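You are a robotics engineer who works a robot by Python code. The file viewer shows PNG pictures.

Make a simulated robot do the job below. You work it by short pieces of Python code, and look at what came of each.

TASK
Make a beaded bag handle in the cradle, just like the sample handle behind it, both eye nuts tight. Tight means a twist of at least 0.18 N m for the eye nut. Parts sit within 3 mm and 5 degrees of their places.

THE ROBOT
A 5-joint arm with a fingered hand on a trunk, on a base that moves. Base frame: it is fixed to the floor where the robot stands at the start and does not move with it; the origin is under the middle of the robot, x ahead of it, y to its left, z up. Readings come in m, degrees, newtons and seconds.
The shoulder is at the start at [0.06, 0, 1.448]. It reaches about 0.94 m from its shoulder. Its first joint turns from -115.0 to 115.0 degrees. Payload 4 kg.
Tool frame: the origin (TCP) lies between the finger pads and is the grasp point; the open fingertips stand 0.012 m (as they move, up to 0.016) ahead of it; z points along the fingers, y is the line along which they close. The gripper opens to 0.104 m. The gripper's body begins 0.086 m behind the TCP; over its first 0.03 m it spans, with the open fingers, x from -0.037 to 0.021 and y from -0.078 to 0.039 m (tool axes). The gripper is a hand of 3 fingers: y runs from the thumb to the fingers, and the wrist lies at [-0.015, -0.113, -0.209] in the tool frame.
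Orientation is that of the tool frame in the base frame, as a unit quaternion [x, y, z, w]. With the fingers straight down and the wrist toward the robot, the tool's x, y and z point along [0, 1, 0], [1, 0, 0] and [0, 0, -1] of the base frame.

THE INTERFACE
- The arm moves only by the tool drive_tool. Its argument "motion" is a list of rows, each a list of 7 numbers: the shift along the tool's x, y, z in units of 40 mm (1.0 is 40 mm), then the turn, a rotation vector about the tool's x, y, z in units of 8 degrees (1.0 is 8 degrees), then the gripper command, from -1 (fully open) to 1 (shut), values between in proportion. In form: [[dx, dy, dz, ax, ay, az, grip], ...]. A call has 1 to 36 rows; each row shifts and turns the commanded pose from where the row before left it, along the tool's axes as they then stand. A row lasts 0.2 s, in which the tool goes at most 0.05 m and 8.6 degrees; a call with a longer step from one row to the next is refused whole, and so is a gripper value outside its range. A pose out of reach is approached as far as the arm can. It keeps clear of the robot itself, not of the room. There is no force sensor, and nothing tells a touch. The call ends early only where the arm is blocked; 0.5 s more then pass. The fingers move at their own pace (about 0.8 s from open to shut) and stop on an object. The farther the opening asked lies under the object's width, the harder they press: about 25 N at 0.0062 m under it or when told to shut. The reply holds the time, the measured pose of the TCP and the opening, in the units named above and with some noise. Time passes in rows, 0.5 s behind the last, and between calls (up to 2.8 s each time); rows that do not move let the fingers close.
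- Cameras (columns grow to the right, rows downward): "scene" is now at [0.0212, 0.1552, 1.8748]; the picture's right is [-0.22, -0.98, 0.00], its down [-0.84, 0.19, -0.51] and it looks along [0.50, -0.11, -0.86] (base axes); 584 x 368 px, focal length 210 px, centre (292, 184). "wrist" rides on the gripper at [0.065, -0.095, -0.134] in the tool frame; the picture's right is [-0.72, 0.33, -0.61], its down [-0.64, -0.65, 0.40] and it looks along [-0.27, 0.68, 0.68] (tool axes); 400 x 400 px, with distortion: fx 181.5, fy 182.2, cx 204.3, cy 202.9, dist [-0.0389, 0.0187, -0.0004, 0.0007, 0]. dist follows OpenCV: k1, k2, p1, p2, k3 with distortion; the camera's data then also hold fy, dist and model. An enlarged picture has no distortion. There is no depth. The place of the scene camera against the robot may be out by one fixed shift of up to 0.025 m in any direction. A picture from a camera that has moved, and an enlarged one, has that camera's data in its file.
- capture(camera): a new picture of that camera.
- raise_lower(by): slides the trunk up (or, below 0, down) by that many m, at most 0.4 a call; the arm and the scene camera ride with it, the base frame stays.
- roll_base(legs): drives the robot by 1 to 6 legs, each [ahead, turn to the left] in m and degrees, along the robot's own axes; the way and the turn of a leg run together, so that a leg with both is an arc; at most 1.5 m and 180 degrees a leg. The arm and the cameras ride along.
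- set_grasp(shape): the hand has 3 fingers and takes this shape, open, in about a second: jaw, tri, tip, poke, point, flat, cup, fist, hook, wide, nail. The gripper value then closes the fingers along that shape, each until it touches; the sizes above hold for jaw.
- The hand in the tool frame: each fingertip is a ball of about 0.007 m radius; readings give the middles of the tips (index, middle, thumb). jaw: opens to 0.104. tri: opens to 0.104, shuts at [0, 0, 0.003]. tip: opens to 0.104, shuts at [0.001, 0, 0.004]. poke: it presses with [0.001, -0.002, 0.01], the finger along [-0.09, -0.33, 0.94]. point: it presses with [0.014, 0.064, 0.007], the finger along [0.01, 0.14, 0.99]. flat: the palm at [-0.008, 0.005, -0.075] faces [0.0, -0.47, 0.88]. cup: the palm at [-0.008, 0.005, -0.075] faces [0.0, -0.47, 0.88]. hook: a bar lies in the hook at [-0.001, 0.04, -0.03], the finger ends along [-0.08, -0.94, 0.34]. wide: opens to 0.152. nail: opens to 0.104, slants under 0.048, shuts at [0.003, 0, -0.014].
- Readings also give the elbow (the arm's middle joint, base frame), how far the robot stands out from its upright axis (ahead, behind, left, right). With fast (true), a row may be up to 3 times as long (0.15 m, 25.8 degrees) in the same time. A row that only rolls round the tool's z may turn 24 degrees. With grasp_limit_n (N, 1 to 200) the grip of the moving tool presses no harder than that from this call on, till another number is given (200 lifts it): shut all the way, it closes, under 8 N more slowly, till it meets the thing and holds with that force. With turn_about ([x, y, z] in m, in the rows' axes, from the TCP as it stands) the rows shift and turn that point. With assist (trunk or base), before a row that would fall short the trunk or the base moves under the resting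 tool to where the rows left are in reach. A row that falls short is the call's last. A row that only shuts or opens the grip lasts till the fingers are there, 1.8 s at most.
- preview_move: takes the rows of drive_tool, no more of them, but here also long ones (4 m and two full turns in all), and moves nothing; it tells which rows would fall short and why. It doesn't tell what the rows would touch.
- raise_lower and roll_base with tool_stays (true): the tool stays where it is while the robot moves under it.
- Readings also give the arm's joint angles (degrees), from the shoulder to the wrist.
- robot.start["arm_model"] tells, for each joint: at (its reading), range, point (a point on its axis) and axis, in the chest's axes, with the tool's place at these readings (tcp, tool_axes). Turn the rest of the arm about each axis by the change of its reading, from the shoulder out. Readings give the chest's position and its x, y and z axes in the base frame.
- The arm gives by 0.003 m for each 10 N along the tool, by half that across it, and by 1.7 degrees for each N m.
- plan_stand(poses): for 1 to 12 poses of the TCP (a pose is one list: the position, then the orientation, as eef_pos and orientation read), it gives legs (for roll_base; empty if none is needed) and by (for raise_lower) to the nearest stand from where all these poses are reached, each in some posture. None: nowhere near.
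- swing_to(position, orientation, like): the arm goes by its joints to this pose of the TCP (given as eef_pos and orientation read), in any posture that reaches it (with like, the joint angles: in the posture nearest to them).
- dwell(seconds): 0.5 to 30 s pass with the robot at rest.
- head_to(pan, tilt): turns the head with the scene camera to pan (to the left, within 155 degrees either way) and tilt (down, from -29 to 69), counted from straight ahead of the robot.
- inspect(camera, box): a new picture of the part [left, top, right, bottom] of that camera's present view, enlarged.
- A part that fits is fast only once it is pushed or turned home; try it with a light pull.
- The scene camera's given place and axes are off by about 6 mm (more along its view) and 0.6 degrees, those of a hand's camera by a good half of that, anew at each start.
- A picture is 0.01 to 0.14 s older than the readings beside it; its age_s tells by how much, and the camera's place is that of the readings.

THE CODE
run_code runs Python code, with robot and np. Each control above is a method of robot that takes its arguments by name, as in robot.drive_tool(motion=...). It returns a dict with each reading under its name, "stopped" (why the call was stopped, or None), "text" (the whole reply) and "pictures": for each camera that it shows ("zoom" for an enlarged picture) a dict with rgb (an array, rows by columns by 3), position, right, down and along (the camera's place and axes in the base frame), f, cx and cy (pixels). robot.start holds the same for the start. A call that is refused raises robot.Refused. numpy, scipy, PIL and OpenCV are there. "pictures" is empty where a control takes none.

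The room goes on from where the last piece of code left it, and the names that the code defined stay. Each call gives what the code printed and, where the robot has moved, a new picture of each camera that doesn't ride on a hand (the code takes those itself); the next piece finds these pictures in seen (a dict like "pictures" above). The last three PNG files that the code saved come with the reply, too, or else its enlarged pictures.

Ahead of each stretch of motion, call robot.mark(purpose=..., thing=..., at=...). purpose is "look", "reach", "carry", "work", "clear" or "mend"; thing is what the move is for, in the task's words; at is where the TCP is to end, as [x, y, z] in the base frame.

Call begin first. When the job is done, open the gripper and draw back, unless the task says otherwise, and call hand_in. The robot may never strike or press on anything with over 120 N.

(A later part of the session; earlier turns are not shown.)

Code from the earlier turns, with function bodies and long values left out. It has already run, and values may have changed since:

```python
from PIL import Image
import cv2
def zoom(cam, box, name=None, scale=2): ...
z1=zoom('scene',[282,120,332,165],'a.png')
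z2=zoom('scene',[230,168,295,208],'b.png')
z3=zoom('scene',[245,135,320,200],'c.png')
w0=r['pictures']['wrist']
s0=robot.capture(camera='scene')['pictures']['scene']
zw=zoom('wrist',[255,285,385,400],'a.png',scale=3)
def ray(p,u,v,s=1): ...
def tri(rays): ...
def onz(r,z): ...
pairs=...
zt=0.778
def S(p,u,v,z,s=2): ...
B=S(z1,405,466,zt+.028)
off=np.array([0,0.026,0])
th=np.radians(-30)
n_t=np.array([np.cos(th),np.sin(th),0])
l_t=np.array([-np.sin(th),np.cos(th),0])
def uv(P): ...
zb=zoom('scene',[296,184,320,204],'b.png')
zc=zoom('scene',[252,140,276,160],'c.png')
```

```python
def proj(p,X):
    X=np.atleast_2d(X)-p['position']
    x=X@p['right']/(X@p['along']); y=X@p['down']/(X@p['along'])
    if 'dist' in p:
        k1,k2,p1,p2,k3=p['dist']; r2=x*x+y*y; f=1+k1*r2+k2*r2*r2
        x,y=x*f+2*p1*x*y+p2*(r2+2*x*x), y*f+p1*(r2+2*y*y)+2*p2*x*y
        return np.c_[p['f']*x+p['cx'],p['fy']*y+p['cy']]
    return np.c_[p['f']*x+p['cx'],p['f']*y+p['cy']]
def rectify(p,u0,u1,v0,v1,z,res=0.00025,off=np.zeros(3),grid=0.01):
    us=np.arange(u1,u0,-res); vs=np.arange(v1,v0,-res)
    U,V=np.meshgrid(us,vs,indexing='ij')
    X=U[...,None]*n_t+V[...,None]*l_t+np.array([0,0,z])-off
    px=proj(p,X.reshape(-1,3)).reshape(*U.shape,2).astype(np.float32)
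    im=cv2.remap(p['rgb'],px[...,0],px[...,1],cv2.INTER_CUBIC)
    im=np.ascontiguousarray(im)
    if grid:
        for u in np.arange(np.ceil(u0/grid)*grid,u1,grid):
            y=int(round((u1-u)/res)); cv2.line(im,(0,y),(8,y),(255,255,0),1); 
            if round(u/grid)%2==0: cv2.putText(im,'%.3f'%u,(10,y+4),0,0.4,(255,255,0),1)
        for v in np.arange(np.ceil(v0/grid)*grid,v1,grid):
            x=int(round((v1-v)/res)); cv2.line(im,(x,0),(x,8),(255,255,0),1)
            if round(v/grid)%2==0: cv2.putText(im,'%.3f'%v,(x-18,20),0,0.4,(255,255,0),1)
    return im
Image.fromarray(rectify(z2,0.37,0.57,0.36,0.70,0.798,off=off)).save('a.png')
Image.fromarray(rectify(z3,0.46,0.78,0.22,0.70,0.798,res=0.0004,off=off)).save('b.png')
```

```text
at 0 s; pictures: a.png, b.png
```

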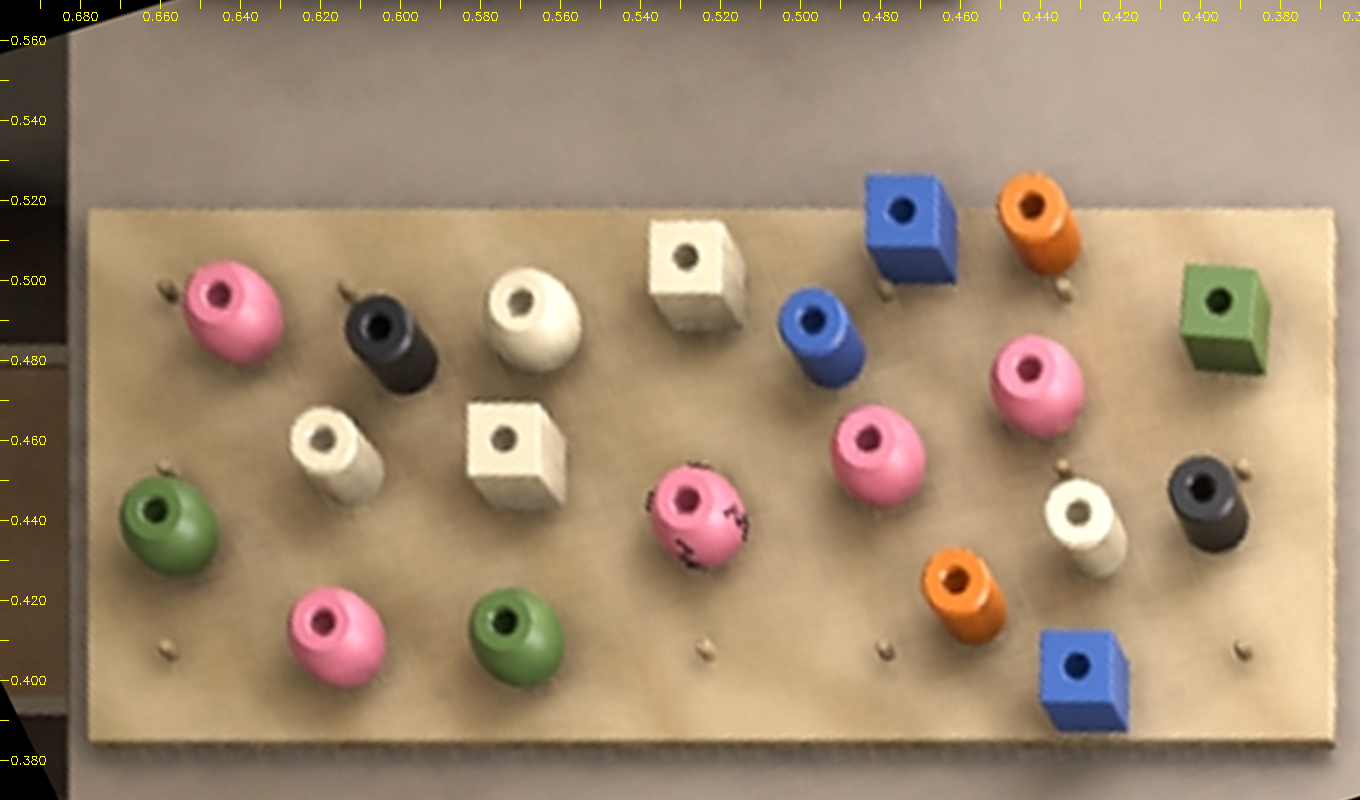

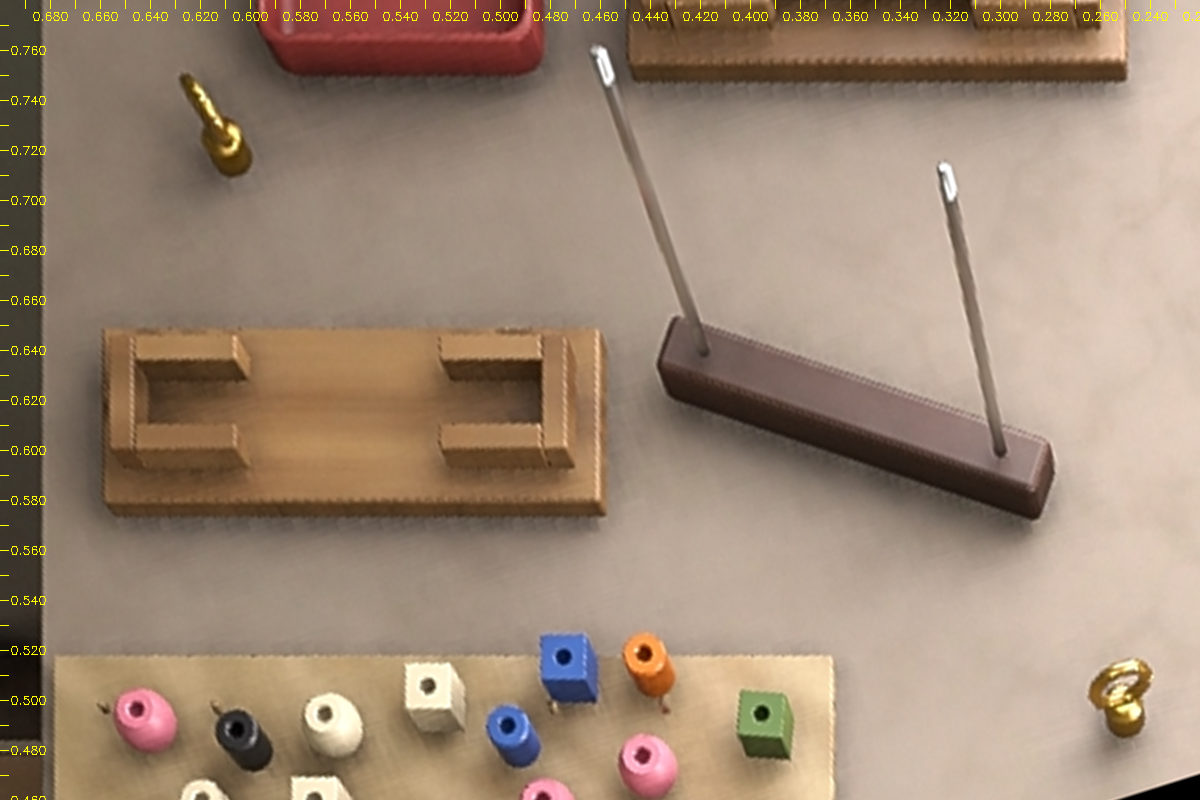

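```python
from scipy.spatial.transform import Rotation as Rot
# keep sharp pictures from the first stand
first={'sample':z1,'board':z2,'mid':z3,'wrist':zw,'nutR':zb,'nutL':zc}
first['cradle']=zoom('scene',[246,152,290,180]); first['bar']=zoom('scene',[275,148,325,184])
tgt=0.02*n_t+0.548*l_t
d=tgt[:2]-np.array([0,-0.0032]); a=np.degrees(np.arctan2(d[1],d[0])); L=np.linalg.norm(d)
endtcp=tgt+Rot.from_euler('z',-30,degrees=True).apply([0.1375,0.2733,0.9571])
print(a,L,endtcp)
robot.mark(purpose='reach',thing='handle bar',at=[float(x) for x in endtcp])
r=robot.roll_base(legs=[[0,float(a)],[float(L),0],[0,float(-30-a)]])
print(r['text'])
```

```text
58.08659159067458 0.551078546394389 [0.547  0.6325 0.9571]
t: 9.5
eef_pos: [0.5418, 0.6388, 0.9566]
orientation: [0.414, 0.876, 0.233, 0.084]
opening: 0.1037
shape: jaw
fingertips: [[0.0063, 0.0579, 0.0033], [-0.0111, 0.0593, 0.0037], [0.0002, -0.0584, 0.0023]]
joint angles: [-70.8, 101.0, 0.0, 128.0, 0.0, -114.5, 3.0]
elbow: [0.584, 0.6567, 1.346]
trunk travel left (down, up): [-0.961, 0.029]
robot x, y, heading: [0.2874, 0.4693, -29.1]
stands out: [0.286, 0.286, 0.39, 0.326]
chest position: [0.2878, 0.4676, 1.4476]
chest axes: [[0.8711, -0.4912, 0.0001], [0.4912, 0.8711, -0.0002], [0.0, 0.0003, 1.0]]
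head pan, tilt: [-12.5, 59.3]
at 10 s; pictures: scene, 015_zoom.png, 016_zoom.png
```

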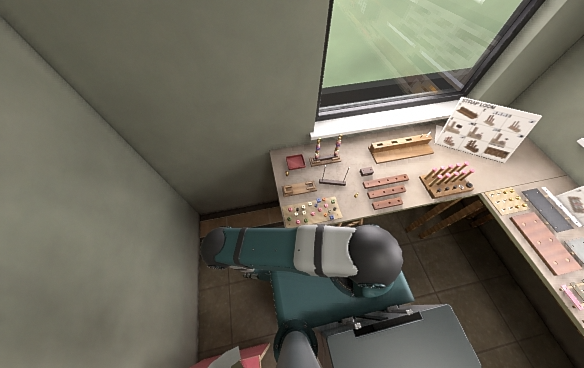

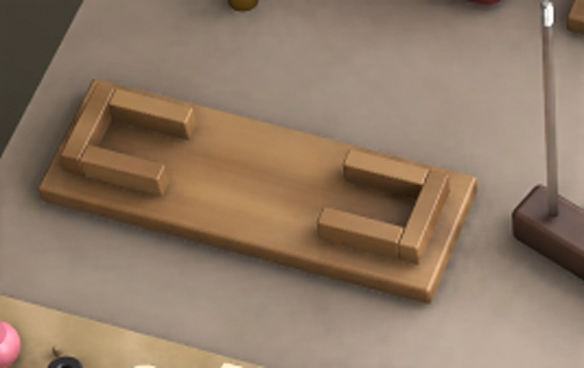

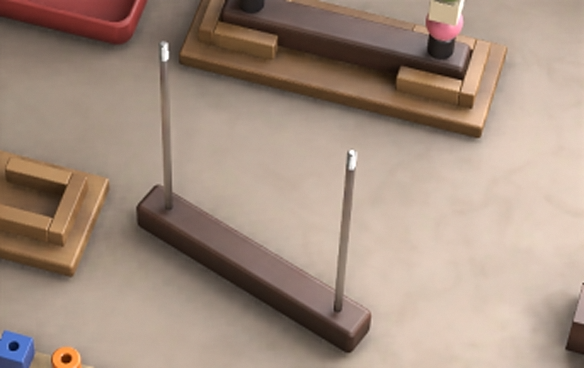

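```python
st=r
sec={}
sec['board']=zoom('scene',[278,192,348,230],'a.png')
sec['mid']=zoom('scene',[276,160,356,205],'b.png')
sec['sample']=zoom('scene',[300,130,350,170],'c.png')
sec['cradle']=zoom('scene',[278,175,322,203]); sec['bar']=zoom('scene',[312,160,356,190]); sec['nutR']=zoom('scene',[345,186,367,206]); sec['nutL']=zoom('scene',[277,163,299,183])
print({k:v for k,v in sec['board'].items() if k!='rgb'})
```

```text
{'position': array([0.3818, 0.5924, 1.8748]), 'right': array([-0.6682, -0.744 ,  0.0002]), 'down': array([-0.6397,  0.5745, -0.5106]), 'along': array([ 0.3798, -0.3414, -0.8598]), 'f': 1749.4, 'cx': 116.8, 'cy': -41.3, 'age_s': 0.045}
at 10 s; pictures: a.png, b.png, c.png
```

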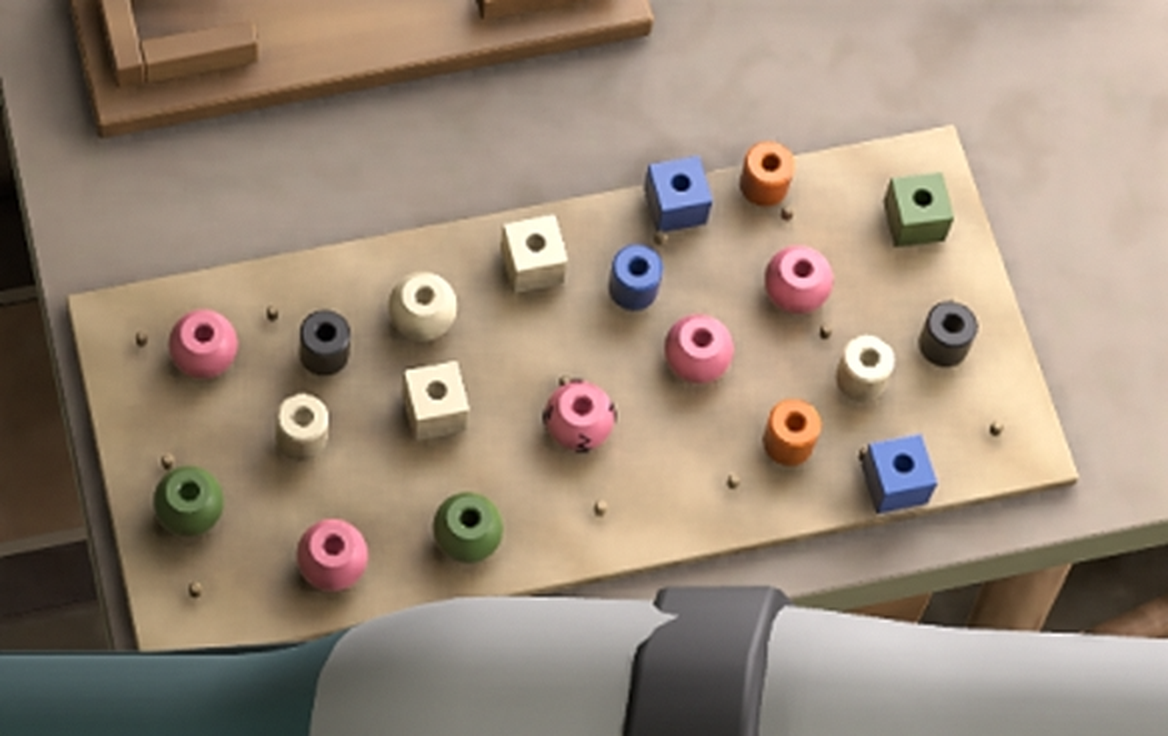

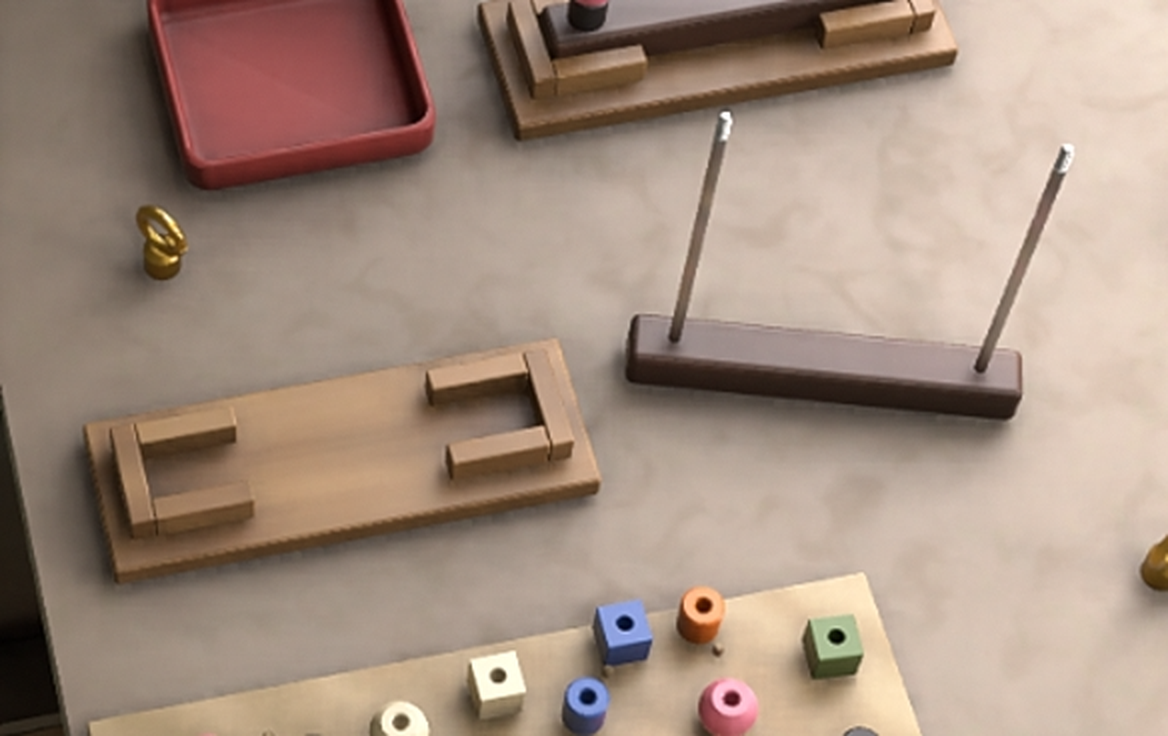

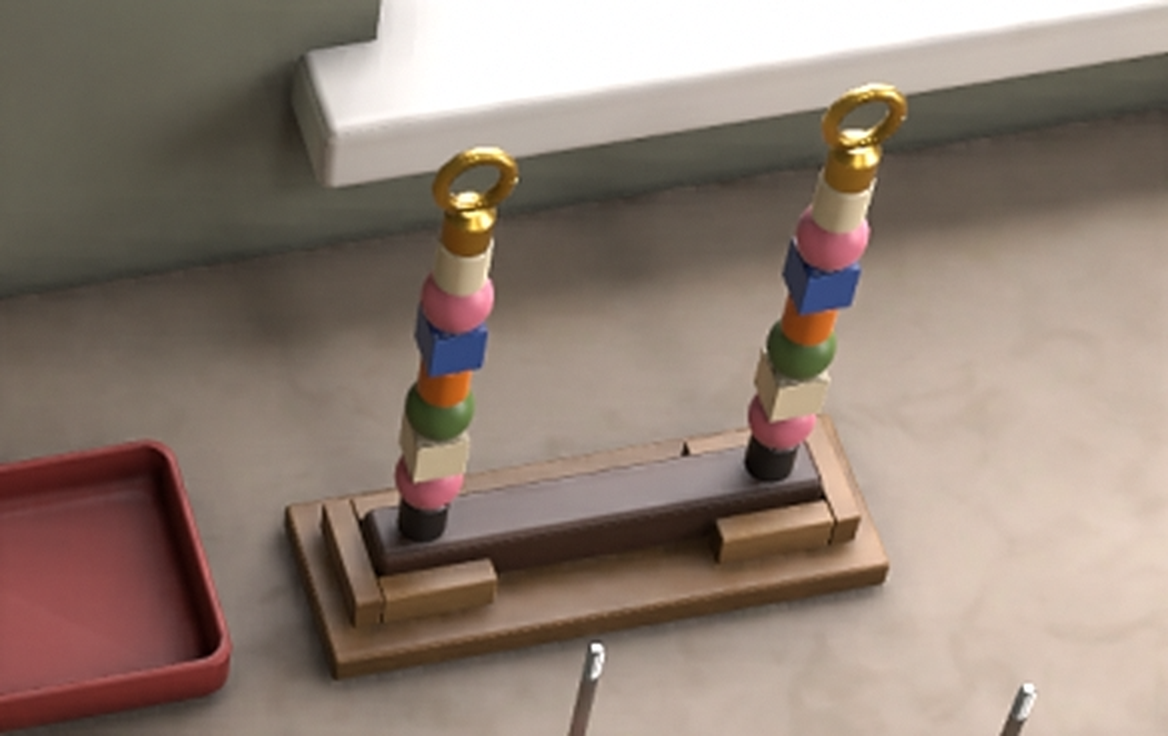

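```python
am=robot.start['arm_model']
TA=np.array(am['tool_axes']).T  # columns = tool axes in chest frame
U_,_,Vt=np.linalg.svd(TA); TA=U_@Vt
a_tool=TA.T@np.array(am['axis'][6]); a_tool/=np.linalg.norm(a_tool)
w_tool=TA.T@(np.array(am['point'][5])-np.array(am['tcp']))
print(a_tool,w_tool,np.degrees(np.arctan2(a_tool[1],a_tool[2])), TA.T@np.array(am['axis'][5]))
RT=np.c_[n_t,l_t,[0,0,1]]   # table->base
def T2B(p): return RT@np.asarray(p,float)
def B2T(p): return RT.T@np.asarray(p,float)
def Rz(d): return Rot.from_euler('z',d,degrees=True).as_matrix()
def Ry(d): return Rot.from_euler('y',d,degrees=True).as_matrix()
def Rx(d): return Rot.from_euler('x',d,degrees=True).as_matrix()
Rdown=np.array([[0,1,0],[1,0,0],[0,0,-1.]])
A0=np.degrees(np.arctan2(a_tool[1],a_tool[2]))
a_tool=np.array([0,np.sin(np.radians(A0)),np.cos(np.radians(A0))])
def Rloc(al,rho):
    return Ry(A0-al)@Rdown@Rot.from_rotvec(np.radians(rho)*a_tool).as_matrix()
def shoulder(st):
    ax=np.array(st['chest axes']); return B2T(np.array(st['chest position'])+0.06*ax[0])
SH=shoulder(st); print('SH',SH)
def feas(P,al,rho):
    Rl=Rloc(al,rho); lat=(Rl@(-w_tool))[1]
    d=np.asarray(P)[:2]-SH[:2]
    az=np.degrees(np.arctan2(d[1],d[0])-np.arcsin(lat/np.linalg.norm(d)))
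    return Rz(az)@Rl
def meas(st):
    return B2T(st['eef_pos']), RT.T@Rot.from_quat(st['orientation']).as_matrix()
def params(P,R):
    W=P+R@w_tool; d=W[:2]-SH[:2]; az=np.degrees(np.arctan2(d[1],d[0]))
    Rl=Rz(-az)@R; a=Rl@a_tool; al=np.degrees(np.arctan2(a[0],-a[2]))
    rv=Rot.from_matrix((Ry(A0-al)@Rdown).T@Rl).as_rotvec()
    return al,np.degrees(rv@a_tool),az,np.degrees(np.arcsin(a[1]))
P,R=meas(st); print(P,params(P,R))
P0,R0=meas(robot.start); 
print((Rloc(0,0)@a_tool))
cs=[robot.capture(camera='wrist')['pictures']['wrist'] for i in range(4)]
for c in cs: print(c['position'],c['along'],c['right'])
print(B2T(S(sec['mid'],677,340,0.798)+Rz(-29.4)@off),B2T(S(sec['mid'],982,370,0.798)+Rz(-29.4)@off))
```

```text
[0.0001 0.6018 0.7986] [-0.0151 -0.1135 -0.2092] 37.00019358372768 [ 0.9986 -0.0422  0.0318]
SH [0.0754 0.5495 1.4476]
[0.1498 0.8241 0.9566] (np.float64(65.59487591290896), np.float64(3.1410679361435854), np.float64(71.89990463834931), np.float64(-0.5761022319303343))
[ 0.  0. -1.]
[0.3892 0.5892 1.0313] [ 0.871   0.4023 -0.2819] [ 0.4806 -0.579   0.6587]
[0.3892 0.5892 1.0313] [ 0.871   0.4023 -0.2819] [ 0.4806 -0.579   0.6587]
[0.3892 0.5892 1.0313] [ 0.871   0.4023 -0.2819] [ 0.4806 -0.579   0.6587]
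[0.3892 0.5892 1.0313] [ 0.871   0.4023 -0.2819] [ 0.4806 -0.579   0.6587]
[0.6457 0.4134 0.798 ] [0.6059 0.2949 0.798 ]
at 10 s; pictures: none, as the robot has not moved
```

```python
from scipy.interpolate import PchipInterpolator
def gcmd(opening): return float(np.clip(1-2*opening/0.104,-1,1))
state={'P':P.copy(),'R':R.copy(),'q':None,'g':-1.0}
al,rho,_,_=params(P,R); state['q']=np.r_[P,al,rho]
def rows_from(poses,P0,R0):
    rows=[]
    for P1,R1,g in poses:
        dp=R0.T@(P1-P0)/0.04; dr=np.degrees(Rot.from_matrix(R0.T@R1).as_rotvec())/8
        rows.append([float(x) for x in np.r_[dp,dr,g]]); P0,R0=P1,R1
    return rows
def plan(wps,step=0.04,astep=7.0,ease=True,gr=None,nmin=1):
    """wps: list of [u,v,z,alpha,rho]; smooth path from the present command"""
    Q=np.array([state['q']]+[list(w) for w in wps],float)
    seg=np.maximum(np.linalg.norm(np.diff(Q[:,:3],axis=0),axis=1),np.abs(np.diff(Q[:,3:],axis=0)).max(1)*step/astep)+1e-6
    s=np.r_[0,np.cumsum(seg)]
    f=PchipInterpolator(s,Q) if len(Q)>2 else (lambda t: Q[0]+(Q[1]-Q[0])*(np.asarray(t)/s[-1])[...,None])
    ss=np.linspace(0,s[-1],300); qq=f(ss); Rs=[feas(q[:3],q[3],q[4]) for q in qq]
    cost=np.r_[0,np.cumsum([max(np.linalg.norm(qq[i+1,:3]-qq[i,:3])/step,np.degrees(Rot.from_matrix(Rs[i].T@Rs[i+1]).magnitude())/astep) for i in range(299)])]+np.arange(300)*1e-9
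    if ease and cost[-1]>2:
        n=int(np.ceil(cost[-1]+1.2)); w=np.ones(n); w[0]=0.6; w[-1]=0.35; w[-2]=min(w[-2],0.85)
    else:
        n=max(nmin,int(np.ceil(cost[-1]))); w=np.ones(n)
    c=np.cumsum(w)/w.sum()*cost[-1]
    qs=f(np.interp(c,cost,ss))
    g0=state['g']; g1=g0 if gr is None else gr
    return [(q,g1) for q in qs]
def torows(pl):
    return rows_from([(q[:3],feas(q[:3],q[3],q[4]),g) for q,g in pl],state['P'],state['R'])
def run(pl,preview=False,quiet=False,**kw):
    global st
    rows=torows(pl)
    if preview:
        return robot.preview_move(motion=rows)['text']
    st=robot.drive_tool(motion=rows,**kw)
    q,g=pl[-1]
    state.update(P=np.array(q[:3]),R=feas(q[:3],q[3],q[4]),q=np.array(q),g=g)
    Pm,Rm=meas(st)
    if not quiet or st['stopped']:
        print('t',st['t'],'rows',len(rows),'stopped',st['stopped'],'P',Pm,'err mm',(Pm-state['P'])*1000,'ang',np.degrees(Rot.from_matrix(Rm@state['R'].T).as_rotvec()).round(2),'open',st['opening'])
    return st
def mark(purpose,thing,P): robot.mark(purpose=purpose,thing=thing,at=[float(x) for x in T2B(P)])
def cyl(r,az,z): return [SH[0]+r*np.cos(np.radians(az)),SH[1]+r*np.sin(np.radians(az)),z]
pl=plan([cyl(0.34,45,1.03)+[53,1],cyl(0.43,8,1.10)+[40,0]],step=0.045,astep=8)
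print(len(pl)); print(run(pl,preview=True))
```

```text
12
would fall short: row 1, 2, 3, 4, 5, 6, 7, 8, 9, 10, 11, 12 (row 1: the arm would meet the robot's body; short by 0.017 m and 3.0 degrees; another posture of the arm reaches the last pose; with assist the robot looks for a place from which the rows are in reach)
fingertips at the last pose, as now bent (base frame): [[0.794, 0.258, 1.099], [0.788, 0.242, 1.098], [0.685, 0.3, 1.094]]
at 10 s; pictures: scene
```

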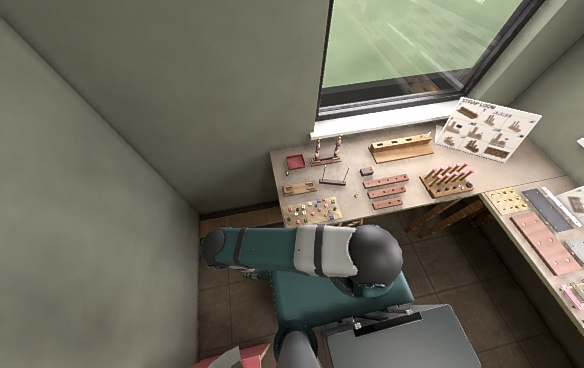

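```python
print(state['q'])
for wps in ([cyl(0.36,66,0.975)+[60,2],cyl(0.42,40,1.04)+[48,1],cyl(0.45,8,1.10)+[38,0]],
            [cyl(0.36,72,0.96)+[62,3],cyl(0.44,45,1.03)+[50,1],cyl(0.47,8,1.10)+[38,0]]):
    pl=plan(wps,step=0.045,astep=8)
    print(len(pl)); print(run(pl,preview=True))
```

```text
[ 0.1498  0.8241  0.9566 65.5949  3.1411]
14
would fall short: row 2, 3, 4, 5, 6, 7, 8, 9, 10, 11, 12, 13, 14 (row 2: the arm would meet the robot's body; short by 0.042 m and 4.0 degrees; another posture of the arm reaches the last pose; with assist the robot looks for a place from which the rows are in reach)
fingertips at the last pose, as now bent (base frame): [[0.813, 0.251, 1.097], [0.807, 0.235, 1.096], [0.703, 0.293, 1.096]]
15
would fall short: row 4, 5, 6, 7, 8, 9, 10, 11, 12, 13, 14, 15 (row 4: the arm would meet the robot's body; short by 0.037 m and 5.0 degrees; another posture of the arm reaches the last pose; with assist the robot looks for a place from which the rows are in reach)
fingertips at the last pose, as now bent (base frame): [[0.831, 0.244, 1.097], [0.826, 0.228, 1.096], [0.722, 0.285, 1.096]]
at 10 s; pictures: scene
```

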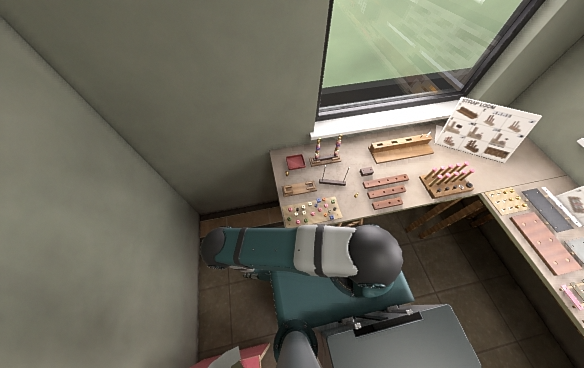

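```python
tests={'out':[cyl(0.48,74,0.96)+[62,3]],
'out-swing':[cyl(0.42,72,0.96)+[60,3],cyl(0.50,45,1.0)+[50,1],cyl(0.50,8,1.08)+[38,0]],
'swing low':[cyl(0.33,40,0.955)+[55,3],cyl(0.42,20,0.99)+[45,1],cyl(0.47,8,1.08)+[38,0]],
'swing only':[cyl(0.29,45,0.955)+[63,3],cyl(0.29,10,0.955)+[63,1]],
'out-up':[cyl(0.45,74,0.97)+[62,3],cyl(0.5,74,1.1)+[40,3]],
}
for k,wps in tests.items():
    pl=plan(wps,step=0.045,astep=8)
    print(k,len(pl),run(pl,preview=True).split('\n')[0])
```

```text
out 6 every row is in reach
out-swing 18 every row is in reach
swing low 13 would fall short: row 1, 2, 3, 4, 5, 6, 7, 8, 9, 10, 11, 12, 13 (row 1: the arm would meet the robot's body; short by 0.007 m and 1.0 degrees; another posture of the arm reaches the last pose; with assist the robot looks for a place from which the rows are in reach)
swing only 10 would fall short: row 1, 2, 3, 4, 5, 6, 7, 8, 9, 10 (row 1: the arm would meet the robot's body; short by 0.003 m and 0.0 degrees; another posture of the arm reaches the last pose; with assist the robot looks for a place from which the rows are in reach)
out-up 9 every row is in reach
at 10 s; pictures: scene
```

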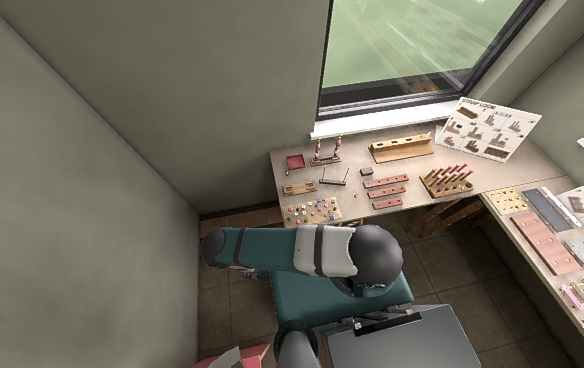

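```python
views=[]
def snap(cam='wrist',tag=''):
    p=robot.capture(camera=cam)['pictures'][cam]; return p
def toT(p):
    q=dict(p)
    for k in ('position','right','down','along'): q[k]=RT.T@np.array(p[k])
    return q
wps=[cyl(0.42,72,0.96)+[60,3],cyl(0.48,45,1.0)+[50,1],cyl(0.47,10,1.06)+[37,0]]
pl=plan(wps,step=0.045,astep=8)
txt=run(pl,preview=True); print(txt)
if txt.startswith('every'):
    mark('reach','handle bar',wps[-1][:3]); run(pl); print(st['text'])
    w=snap(); Image.fromarray(w['rgb']).resize((1000,1000),Image.LANCZOS).save('a.png')
```

```text
every row is in reach
fingertips at the last pose, as now bent (base frame): [[0.838, 0.261, 1.056], [0.833, 0.245, 1.055], [0.727, 0.299, 1.057]]
t 13.5 rows 17 stopped None P [0.5389 0.6322 1.0588] err mm [ 0.6232  1.0774 -1.2   ] ang [0.05 0.1  0.08] open 0.1037
t: 13.5
eef_pos: [0.7828, 0.278, 1.0588]
orientation: [0.828, 0.561, 0.0, -0.001]
opening: 0.1037
shape: jaw
fingertips: [[0.0063, 0.0579, 0.0033], [-0.0111, 0.0593, 0.0037], [0.0002, -0.0584, 0.0023]]
joint angles: [-7.5, 53.6, 0.0, 122.3, 0.0, -32.6, 0.0]
elbow: [0.6147, 0.3289, 1.6189]
joints allow a turn about the tool's z of: [0.0, 0.0]
trunk travel left (down, up): [-0.961, 0.029]
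robot x, y, heading: [0.2873, 0.4693, -29.1]
stands out: [0.603, 0.286, 0.326, 0.326]
chest position: [0.2878, 0.4675, 1.4476]
chest axes: [[0.8716, -0.4903, 0.0], [0.4903, 0.8716, -0.0002], [0.0, 0.0002, 1.0]]
head pan, tilt: [-12.5, 59.3]
at 13 s; pictures: scene, a.png
```

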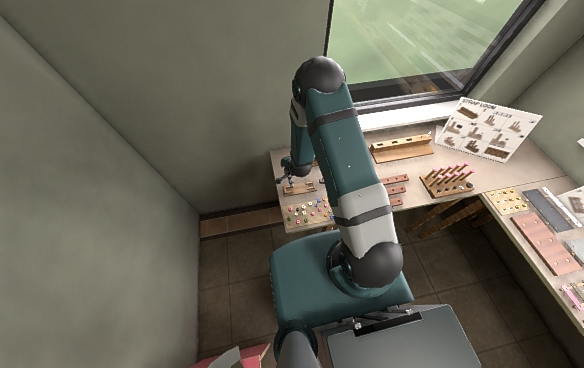

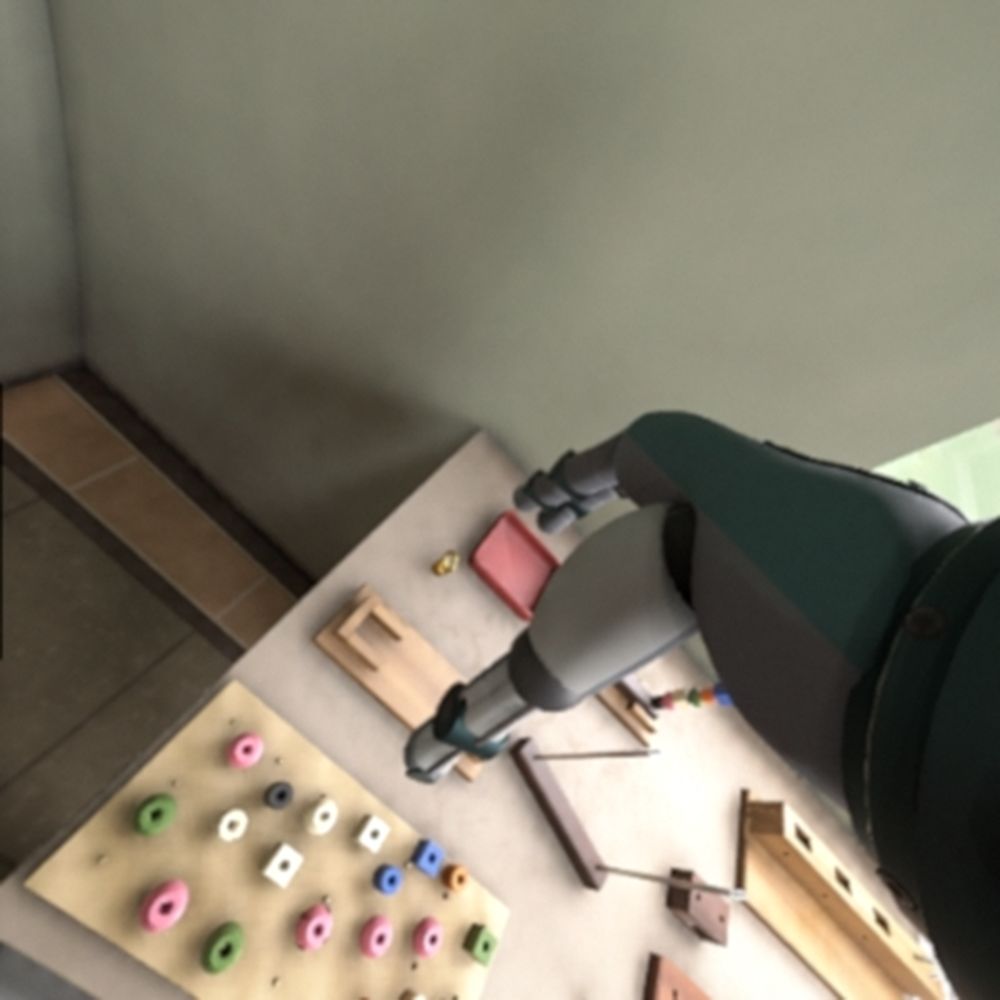

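```python
import time,pickle
def tiles(cam='wrist',boxes=None):
    out=[]
    for b in boxes: out.append(toT(robot.inspect(camera=cam,box=[int(x) for x in b])['pictures']['zoom']))
    return out
def gridboxes(x0,y0,x1,y1,s=100,ov=16):
    xs=np.linspace(x0,x1-s,max(1,int(np.ceil((x1-x0-ov)/(s-ov))))); ys=np.linspace(y0,y1-s,max(1,int(np.ceil((y1-y0-ov)/(s-ov)))))
    return [[x,y,x+s,y+s] for y in ys for x in xs]
def store(name,boxes,cam='wrist'):
    base=toT(snap(cam)); v={'name':name,'base':base,'tiles':tiles(cam,boxes),'cam':cam,'meas':meas(st),'cmd':(state['P'].copy(),state['R'].copy())}
    views.append(v); return v
def sample(v,X):
    """colour of 3D points X from the best tile of view v"""
    sh=X.shape[:-1]; X=X.reshape(-1,3); out=np.zeros((len(X),3),np.uint8); best=np.full(len(X),-1.)
    for t in [v['base']]+v['tiles']:
        px=proj(t,X); h,w=t['rgb'].shape[:2]
        m=np.minimum(np.minimum(px[:,0],w-1-px[:,0]),np.minimum(px[:,1],h-1-px[:,1]))
        ok=(m>0)&((X-t['position'])@t['along']>0.01)
        sc=np.where(ok,t['f']*np.minimum(1,m/3)+np.minimum(m,150)*0.1,-2)
        sel=sc>best
        if sel.any():
            pm=px.reshape(*sh,2).astype(np.float32)
            im=cv2.remap(t['rgb'],pm[...,0],pm[...,1],cv2.INTER_CUBIC).reshape(-1,3)
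            out[sel]=im[sel]; best[sel]=sc[sel]
    return out.reshape(*sh,3)
def top(v,u0,u1,v0,v1,z,res=0.00025,grid=0.01):
    us=u1-res*np.arange(int(round((u1-u0)/res))); vs=v1-res*np.arange(int(round((v1-v0)/res)))
    U,V=np.meshgrid(us,vs,indexing='ij'); im=np.ascontiguousarray(sample(v,np.stack([U,V,np.full_like(U,z)],-1)))
    if grid:
        for u in np.arange(np.ceil(u0/grid)*grid,u1,grid):
            y=int(round((u1-u)/res)); cv2.line(im,(0,y),(8,y),(255,255,0),1)
            if round(u/grid)%2==0: cv2.putText(im,'%.3f'%u,(10,y+4),0,0.4,(255,255,0),1)
        for vv in np.arange(np.ceil(v0/grid)*grid,v1,grid):
            x=int(round((v1-vv)/res)); cv2.line(im,(x,0),(x,8),(255,255,0),1)
            if round(vv/grid)%2==0: cv2.putText(im,'%.3f'%vv,(x-18,20),0,0.4,(255,255,0),1)
    return im
def save(im,name='a.png'): Image.fromarray(im).save(name)
t0=time.time()
v1=store('w1',gridboxes(0,205,310,400,s=90))
print(time.time()-t0,len(v1['tiles']))
save(top(v1,0.37,0.57,0.36,0.70,0.798),'a.png')
save(top(v1,0.52,0.78,0.26,0.70,0.798,res=0.00035),'b.png')
```

```text
4.64594578742981 12
at 13 s; pictures: a.png, b.png
```

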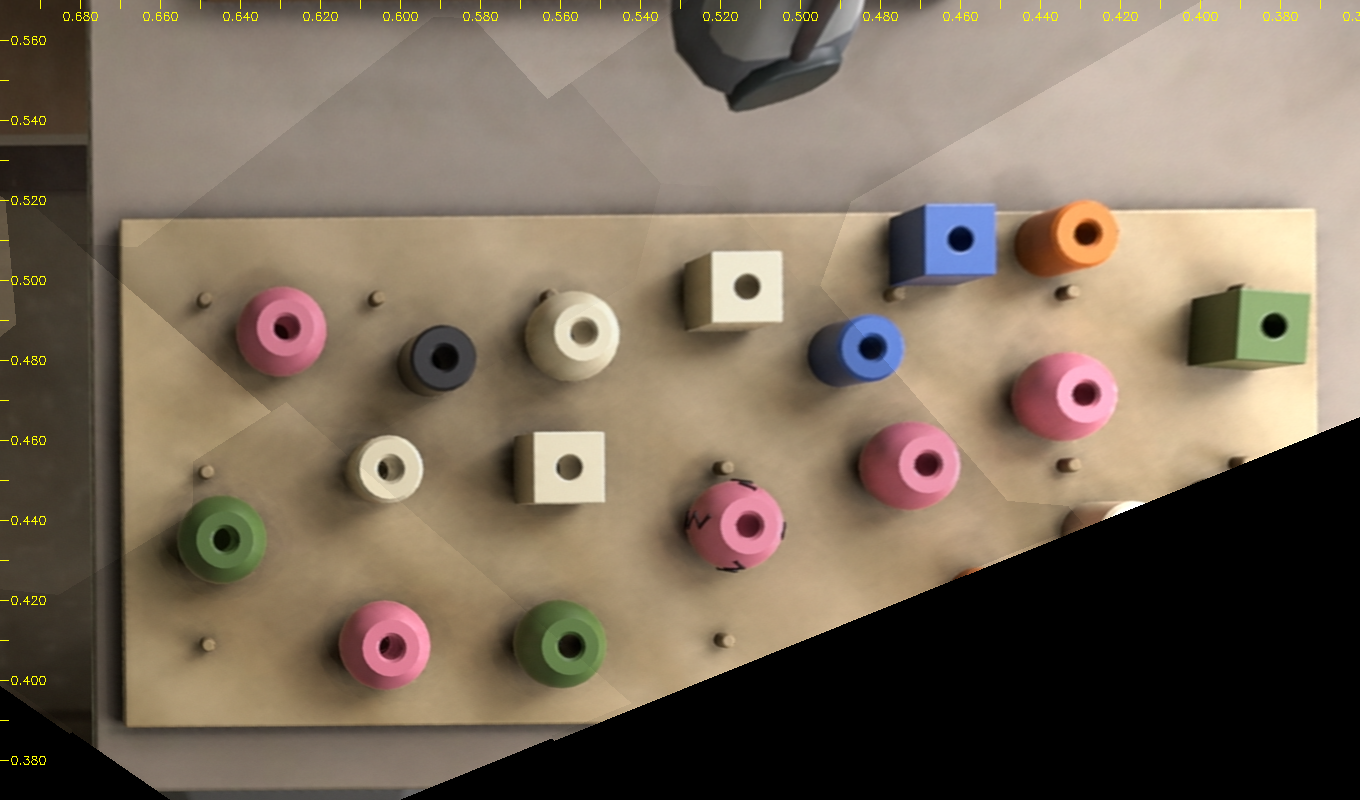

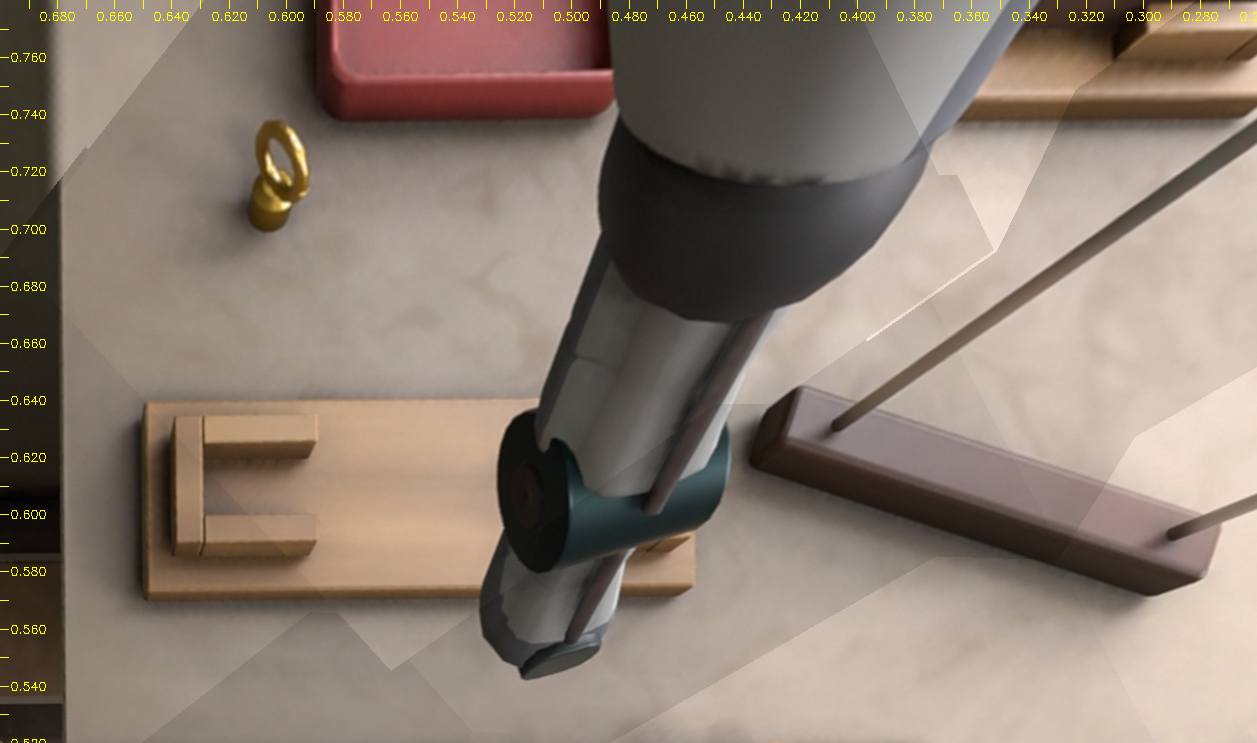

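```python
wp=[0.611,0.349,1.02,37,0]
pl=plan([wp],step=0.045,gr=gcmd(0.048))
mark('reach','handle bar',wp[:3]); run(pl)
v2=store('w2',gridboxes(0,150,330,400,s=90))
save(cv2.resize(v2['base']['rgb'],(1000,1000),interpolation=cv2.INTER_CUBIC),'a.png')
save(top(v2,0.37,0.57,0.36,0.70,0.798),'b.png')
save(top(v2,0.48,0.78,0.22,0.70,0.798,res=0.00035),'c.png')
print(st['fingertips'])
```

```text
t 15.4 rows 8 stopped None P [0.6118 0.35   1.018 ] err mm [ 0.7747  0.9751 -2.    ] ang [0.14 0.33 0.1 ] open 0.0479
[[0.0063, 0.0309, 0.0038], [-0.0104, 0.0307, 0.003], [-0.0008, -0.0313, 0.003]]
at 15 s; pictures: scene, a.png, b.png, c.png
```

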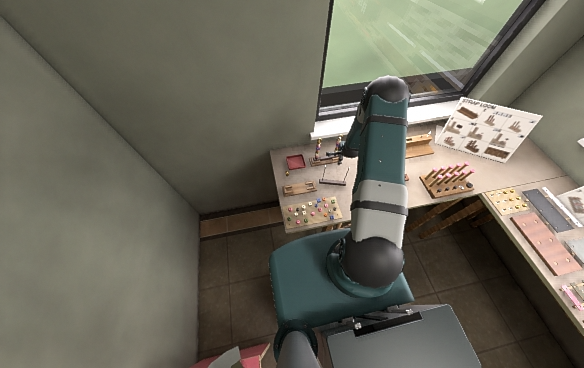

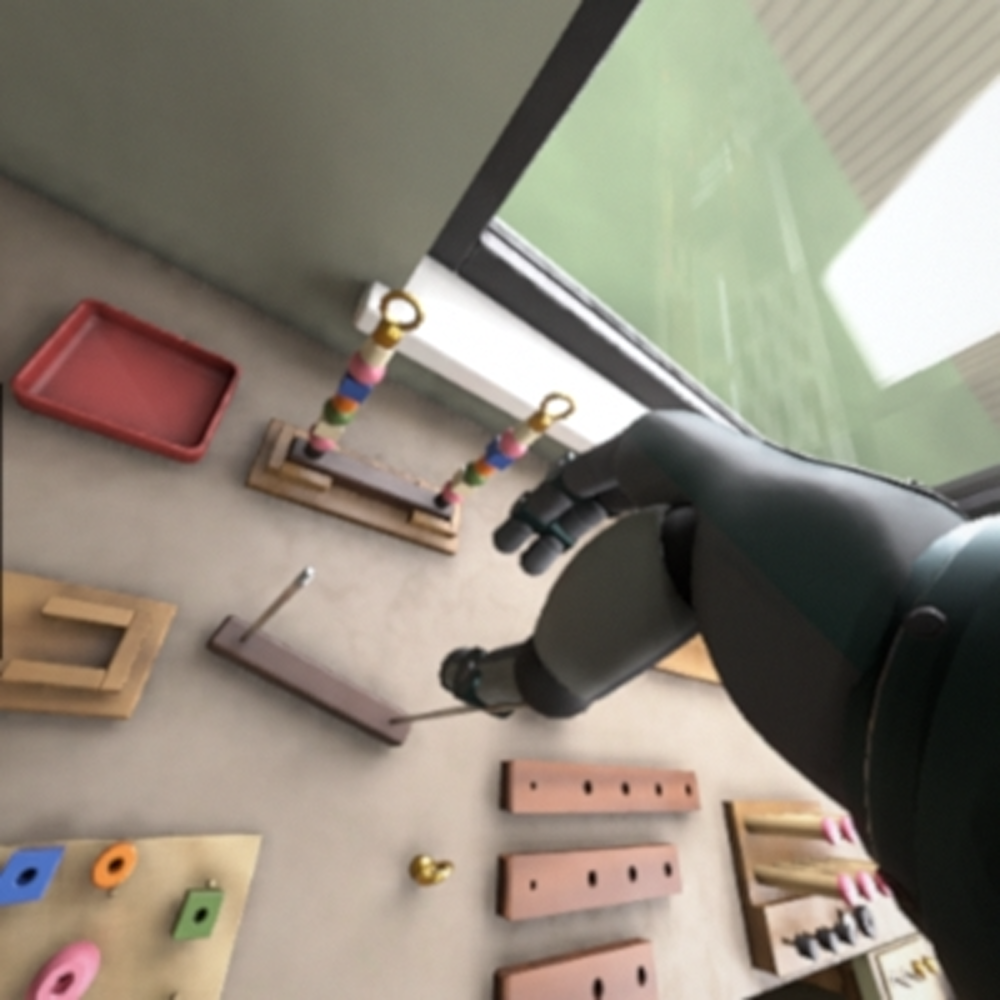

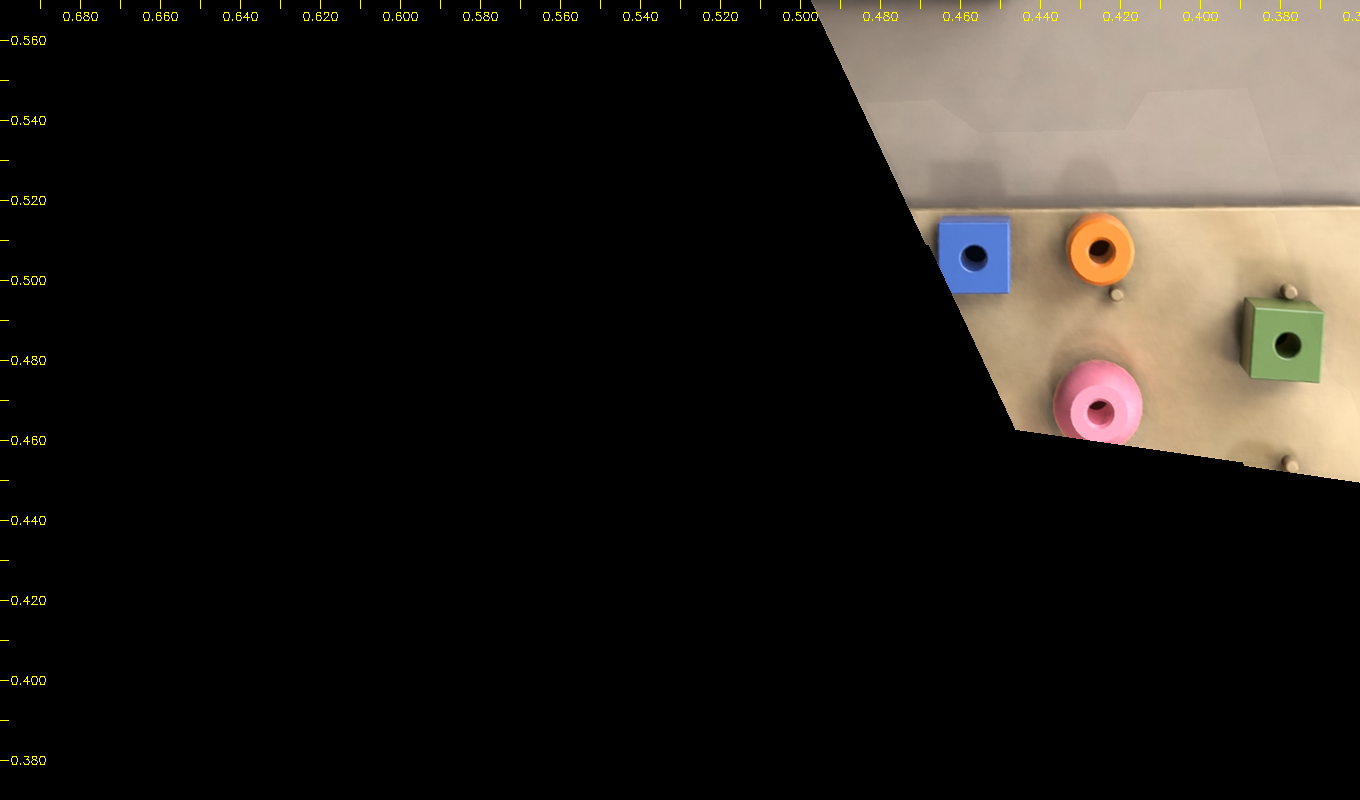

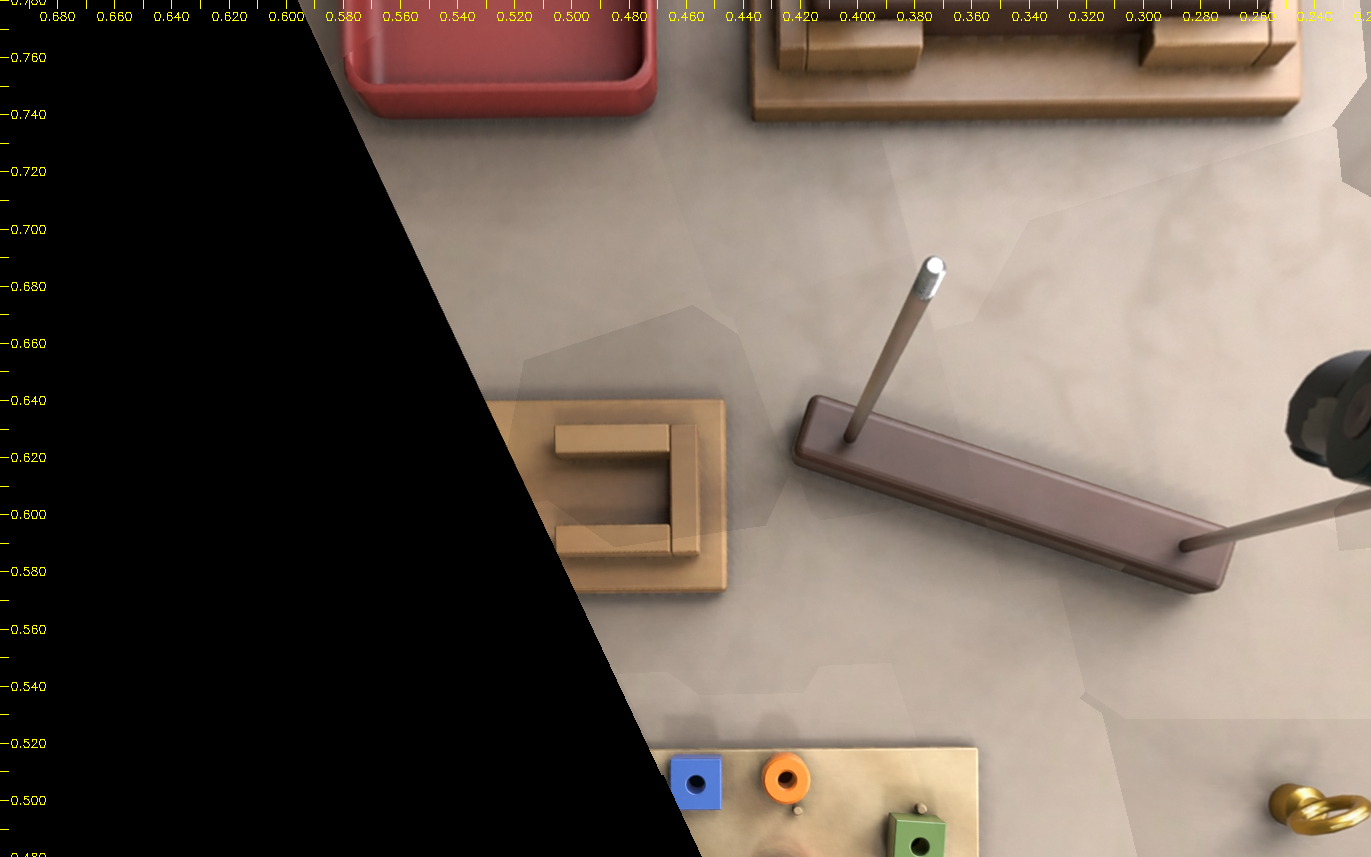

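```python
mark('reach','handle bar',[0.611,0.349,0.85])
st=robot.raise_lower(by=-0.17); print(st['text'])
Pm,Rm=meas(st); print(Pm,shoulder(st))
state['P']=state['P']+[0,0,-0.17]; state['q'][2]-=0.17
v3=store('w3',gridboxes(0,110,330,400,s=100))
save(cv2.resize(v3['base']['rgb'],(1000,1000),interpolation=cv2.INTER_CUBIC),'a.png')
save(top(v3,0.48,0.78,0.18,0.54,0.798,res=0.0003),'b.png')
```

```text
t: 18.1
eef_pos: [0.7046, -0.0035, 0.8479]
orientation: [0.945, 0.326, -0.001, -0.003]
opening: 0.0482
shape: jaw
fingertips: [[0.0063, 0.0309, 0.0038], [-0.0104, 0.0307, 0.003], [-0.0008, -0.0313, 0.003]]
joint angles: [22.6, 64.9, 0.0, 98.6, 0.0, -20.1, 0.0]
elbow: [0.5388, 0.183, 1.3868]
trunk travel left (down, up): [-0.791, 0.199]
robot x, y, heading: [0.2873, 0.4693, -29.1]
stands out: [0.654, 0.286, 0.326, 0.326]
chest position: [0.2876, 0.467, 1.2767]
chest axes: [[0.8716, -0.4903, 0.0], [0.4903, 0.8716, 0.0], [0.0, 0.0, 1.0]]
head pan, tilt: [-12.5, 59.3]
[0.612  0.3493 0.8479] [0.0756 0.5489 1.2767]
at 18 s; pictures: scene, a.png, b.png
```

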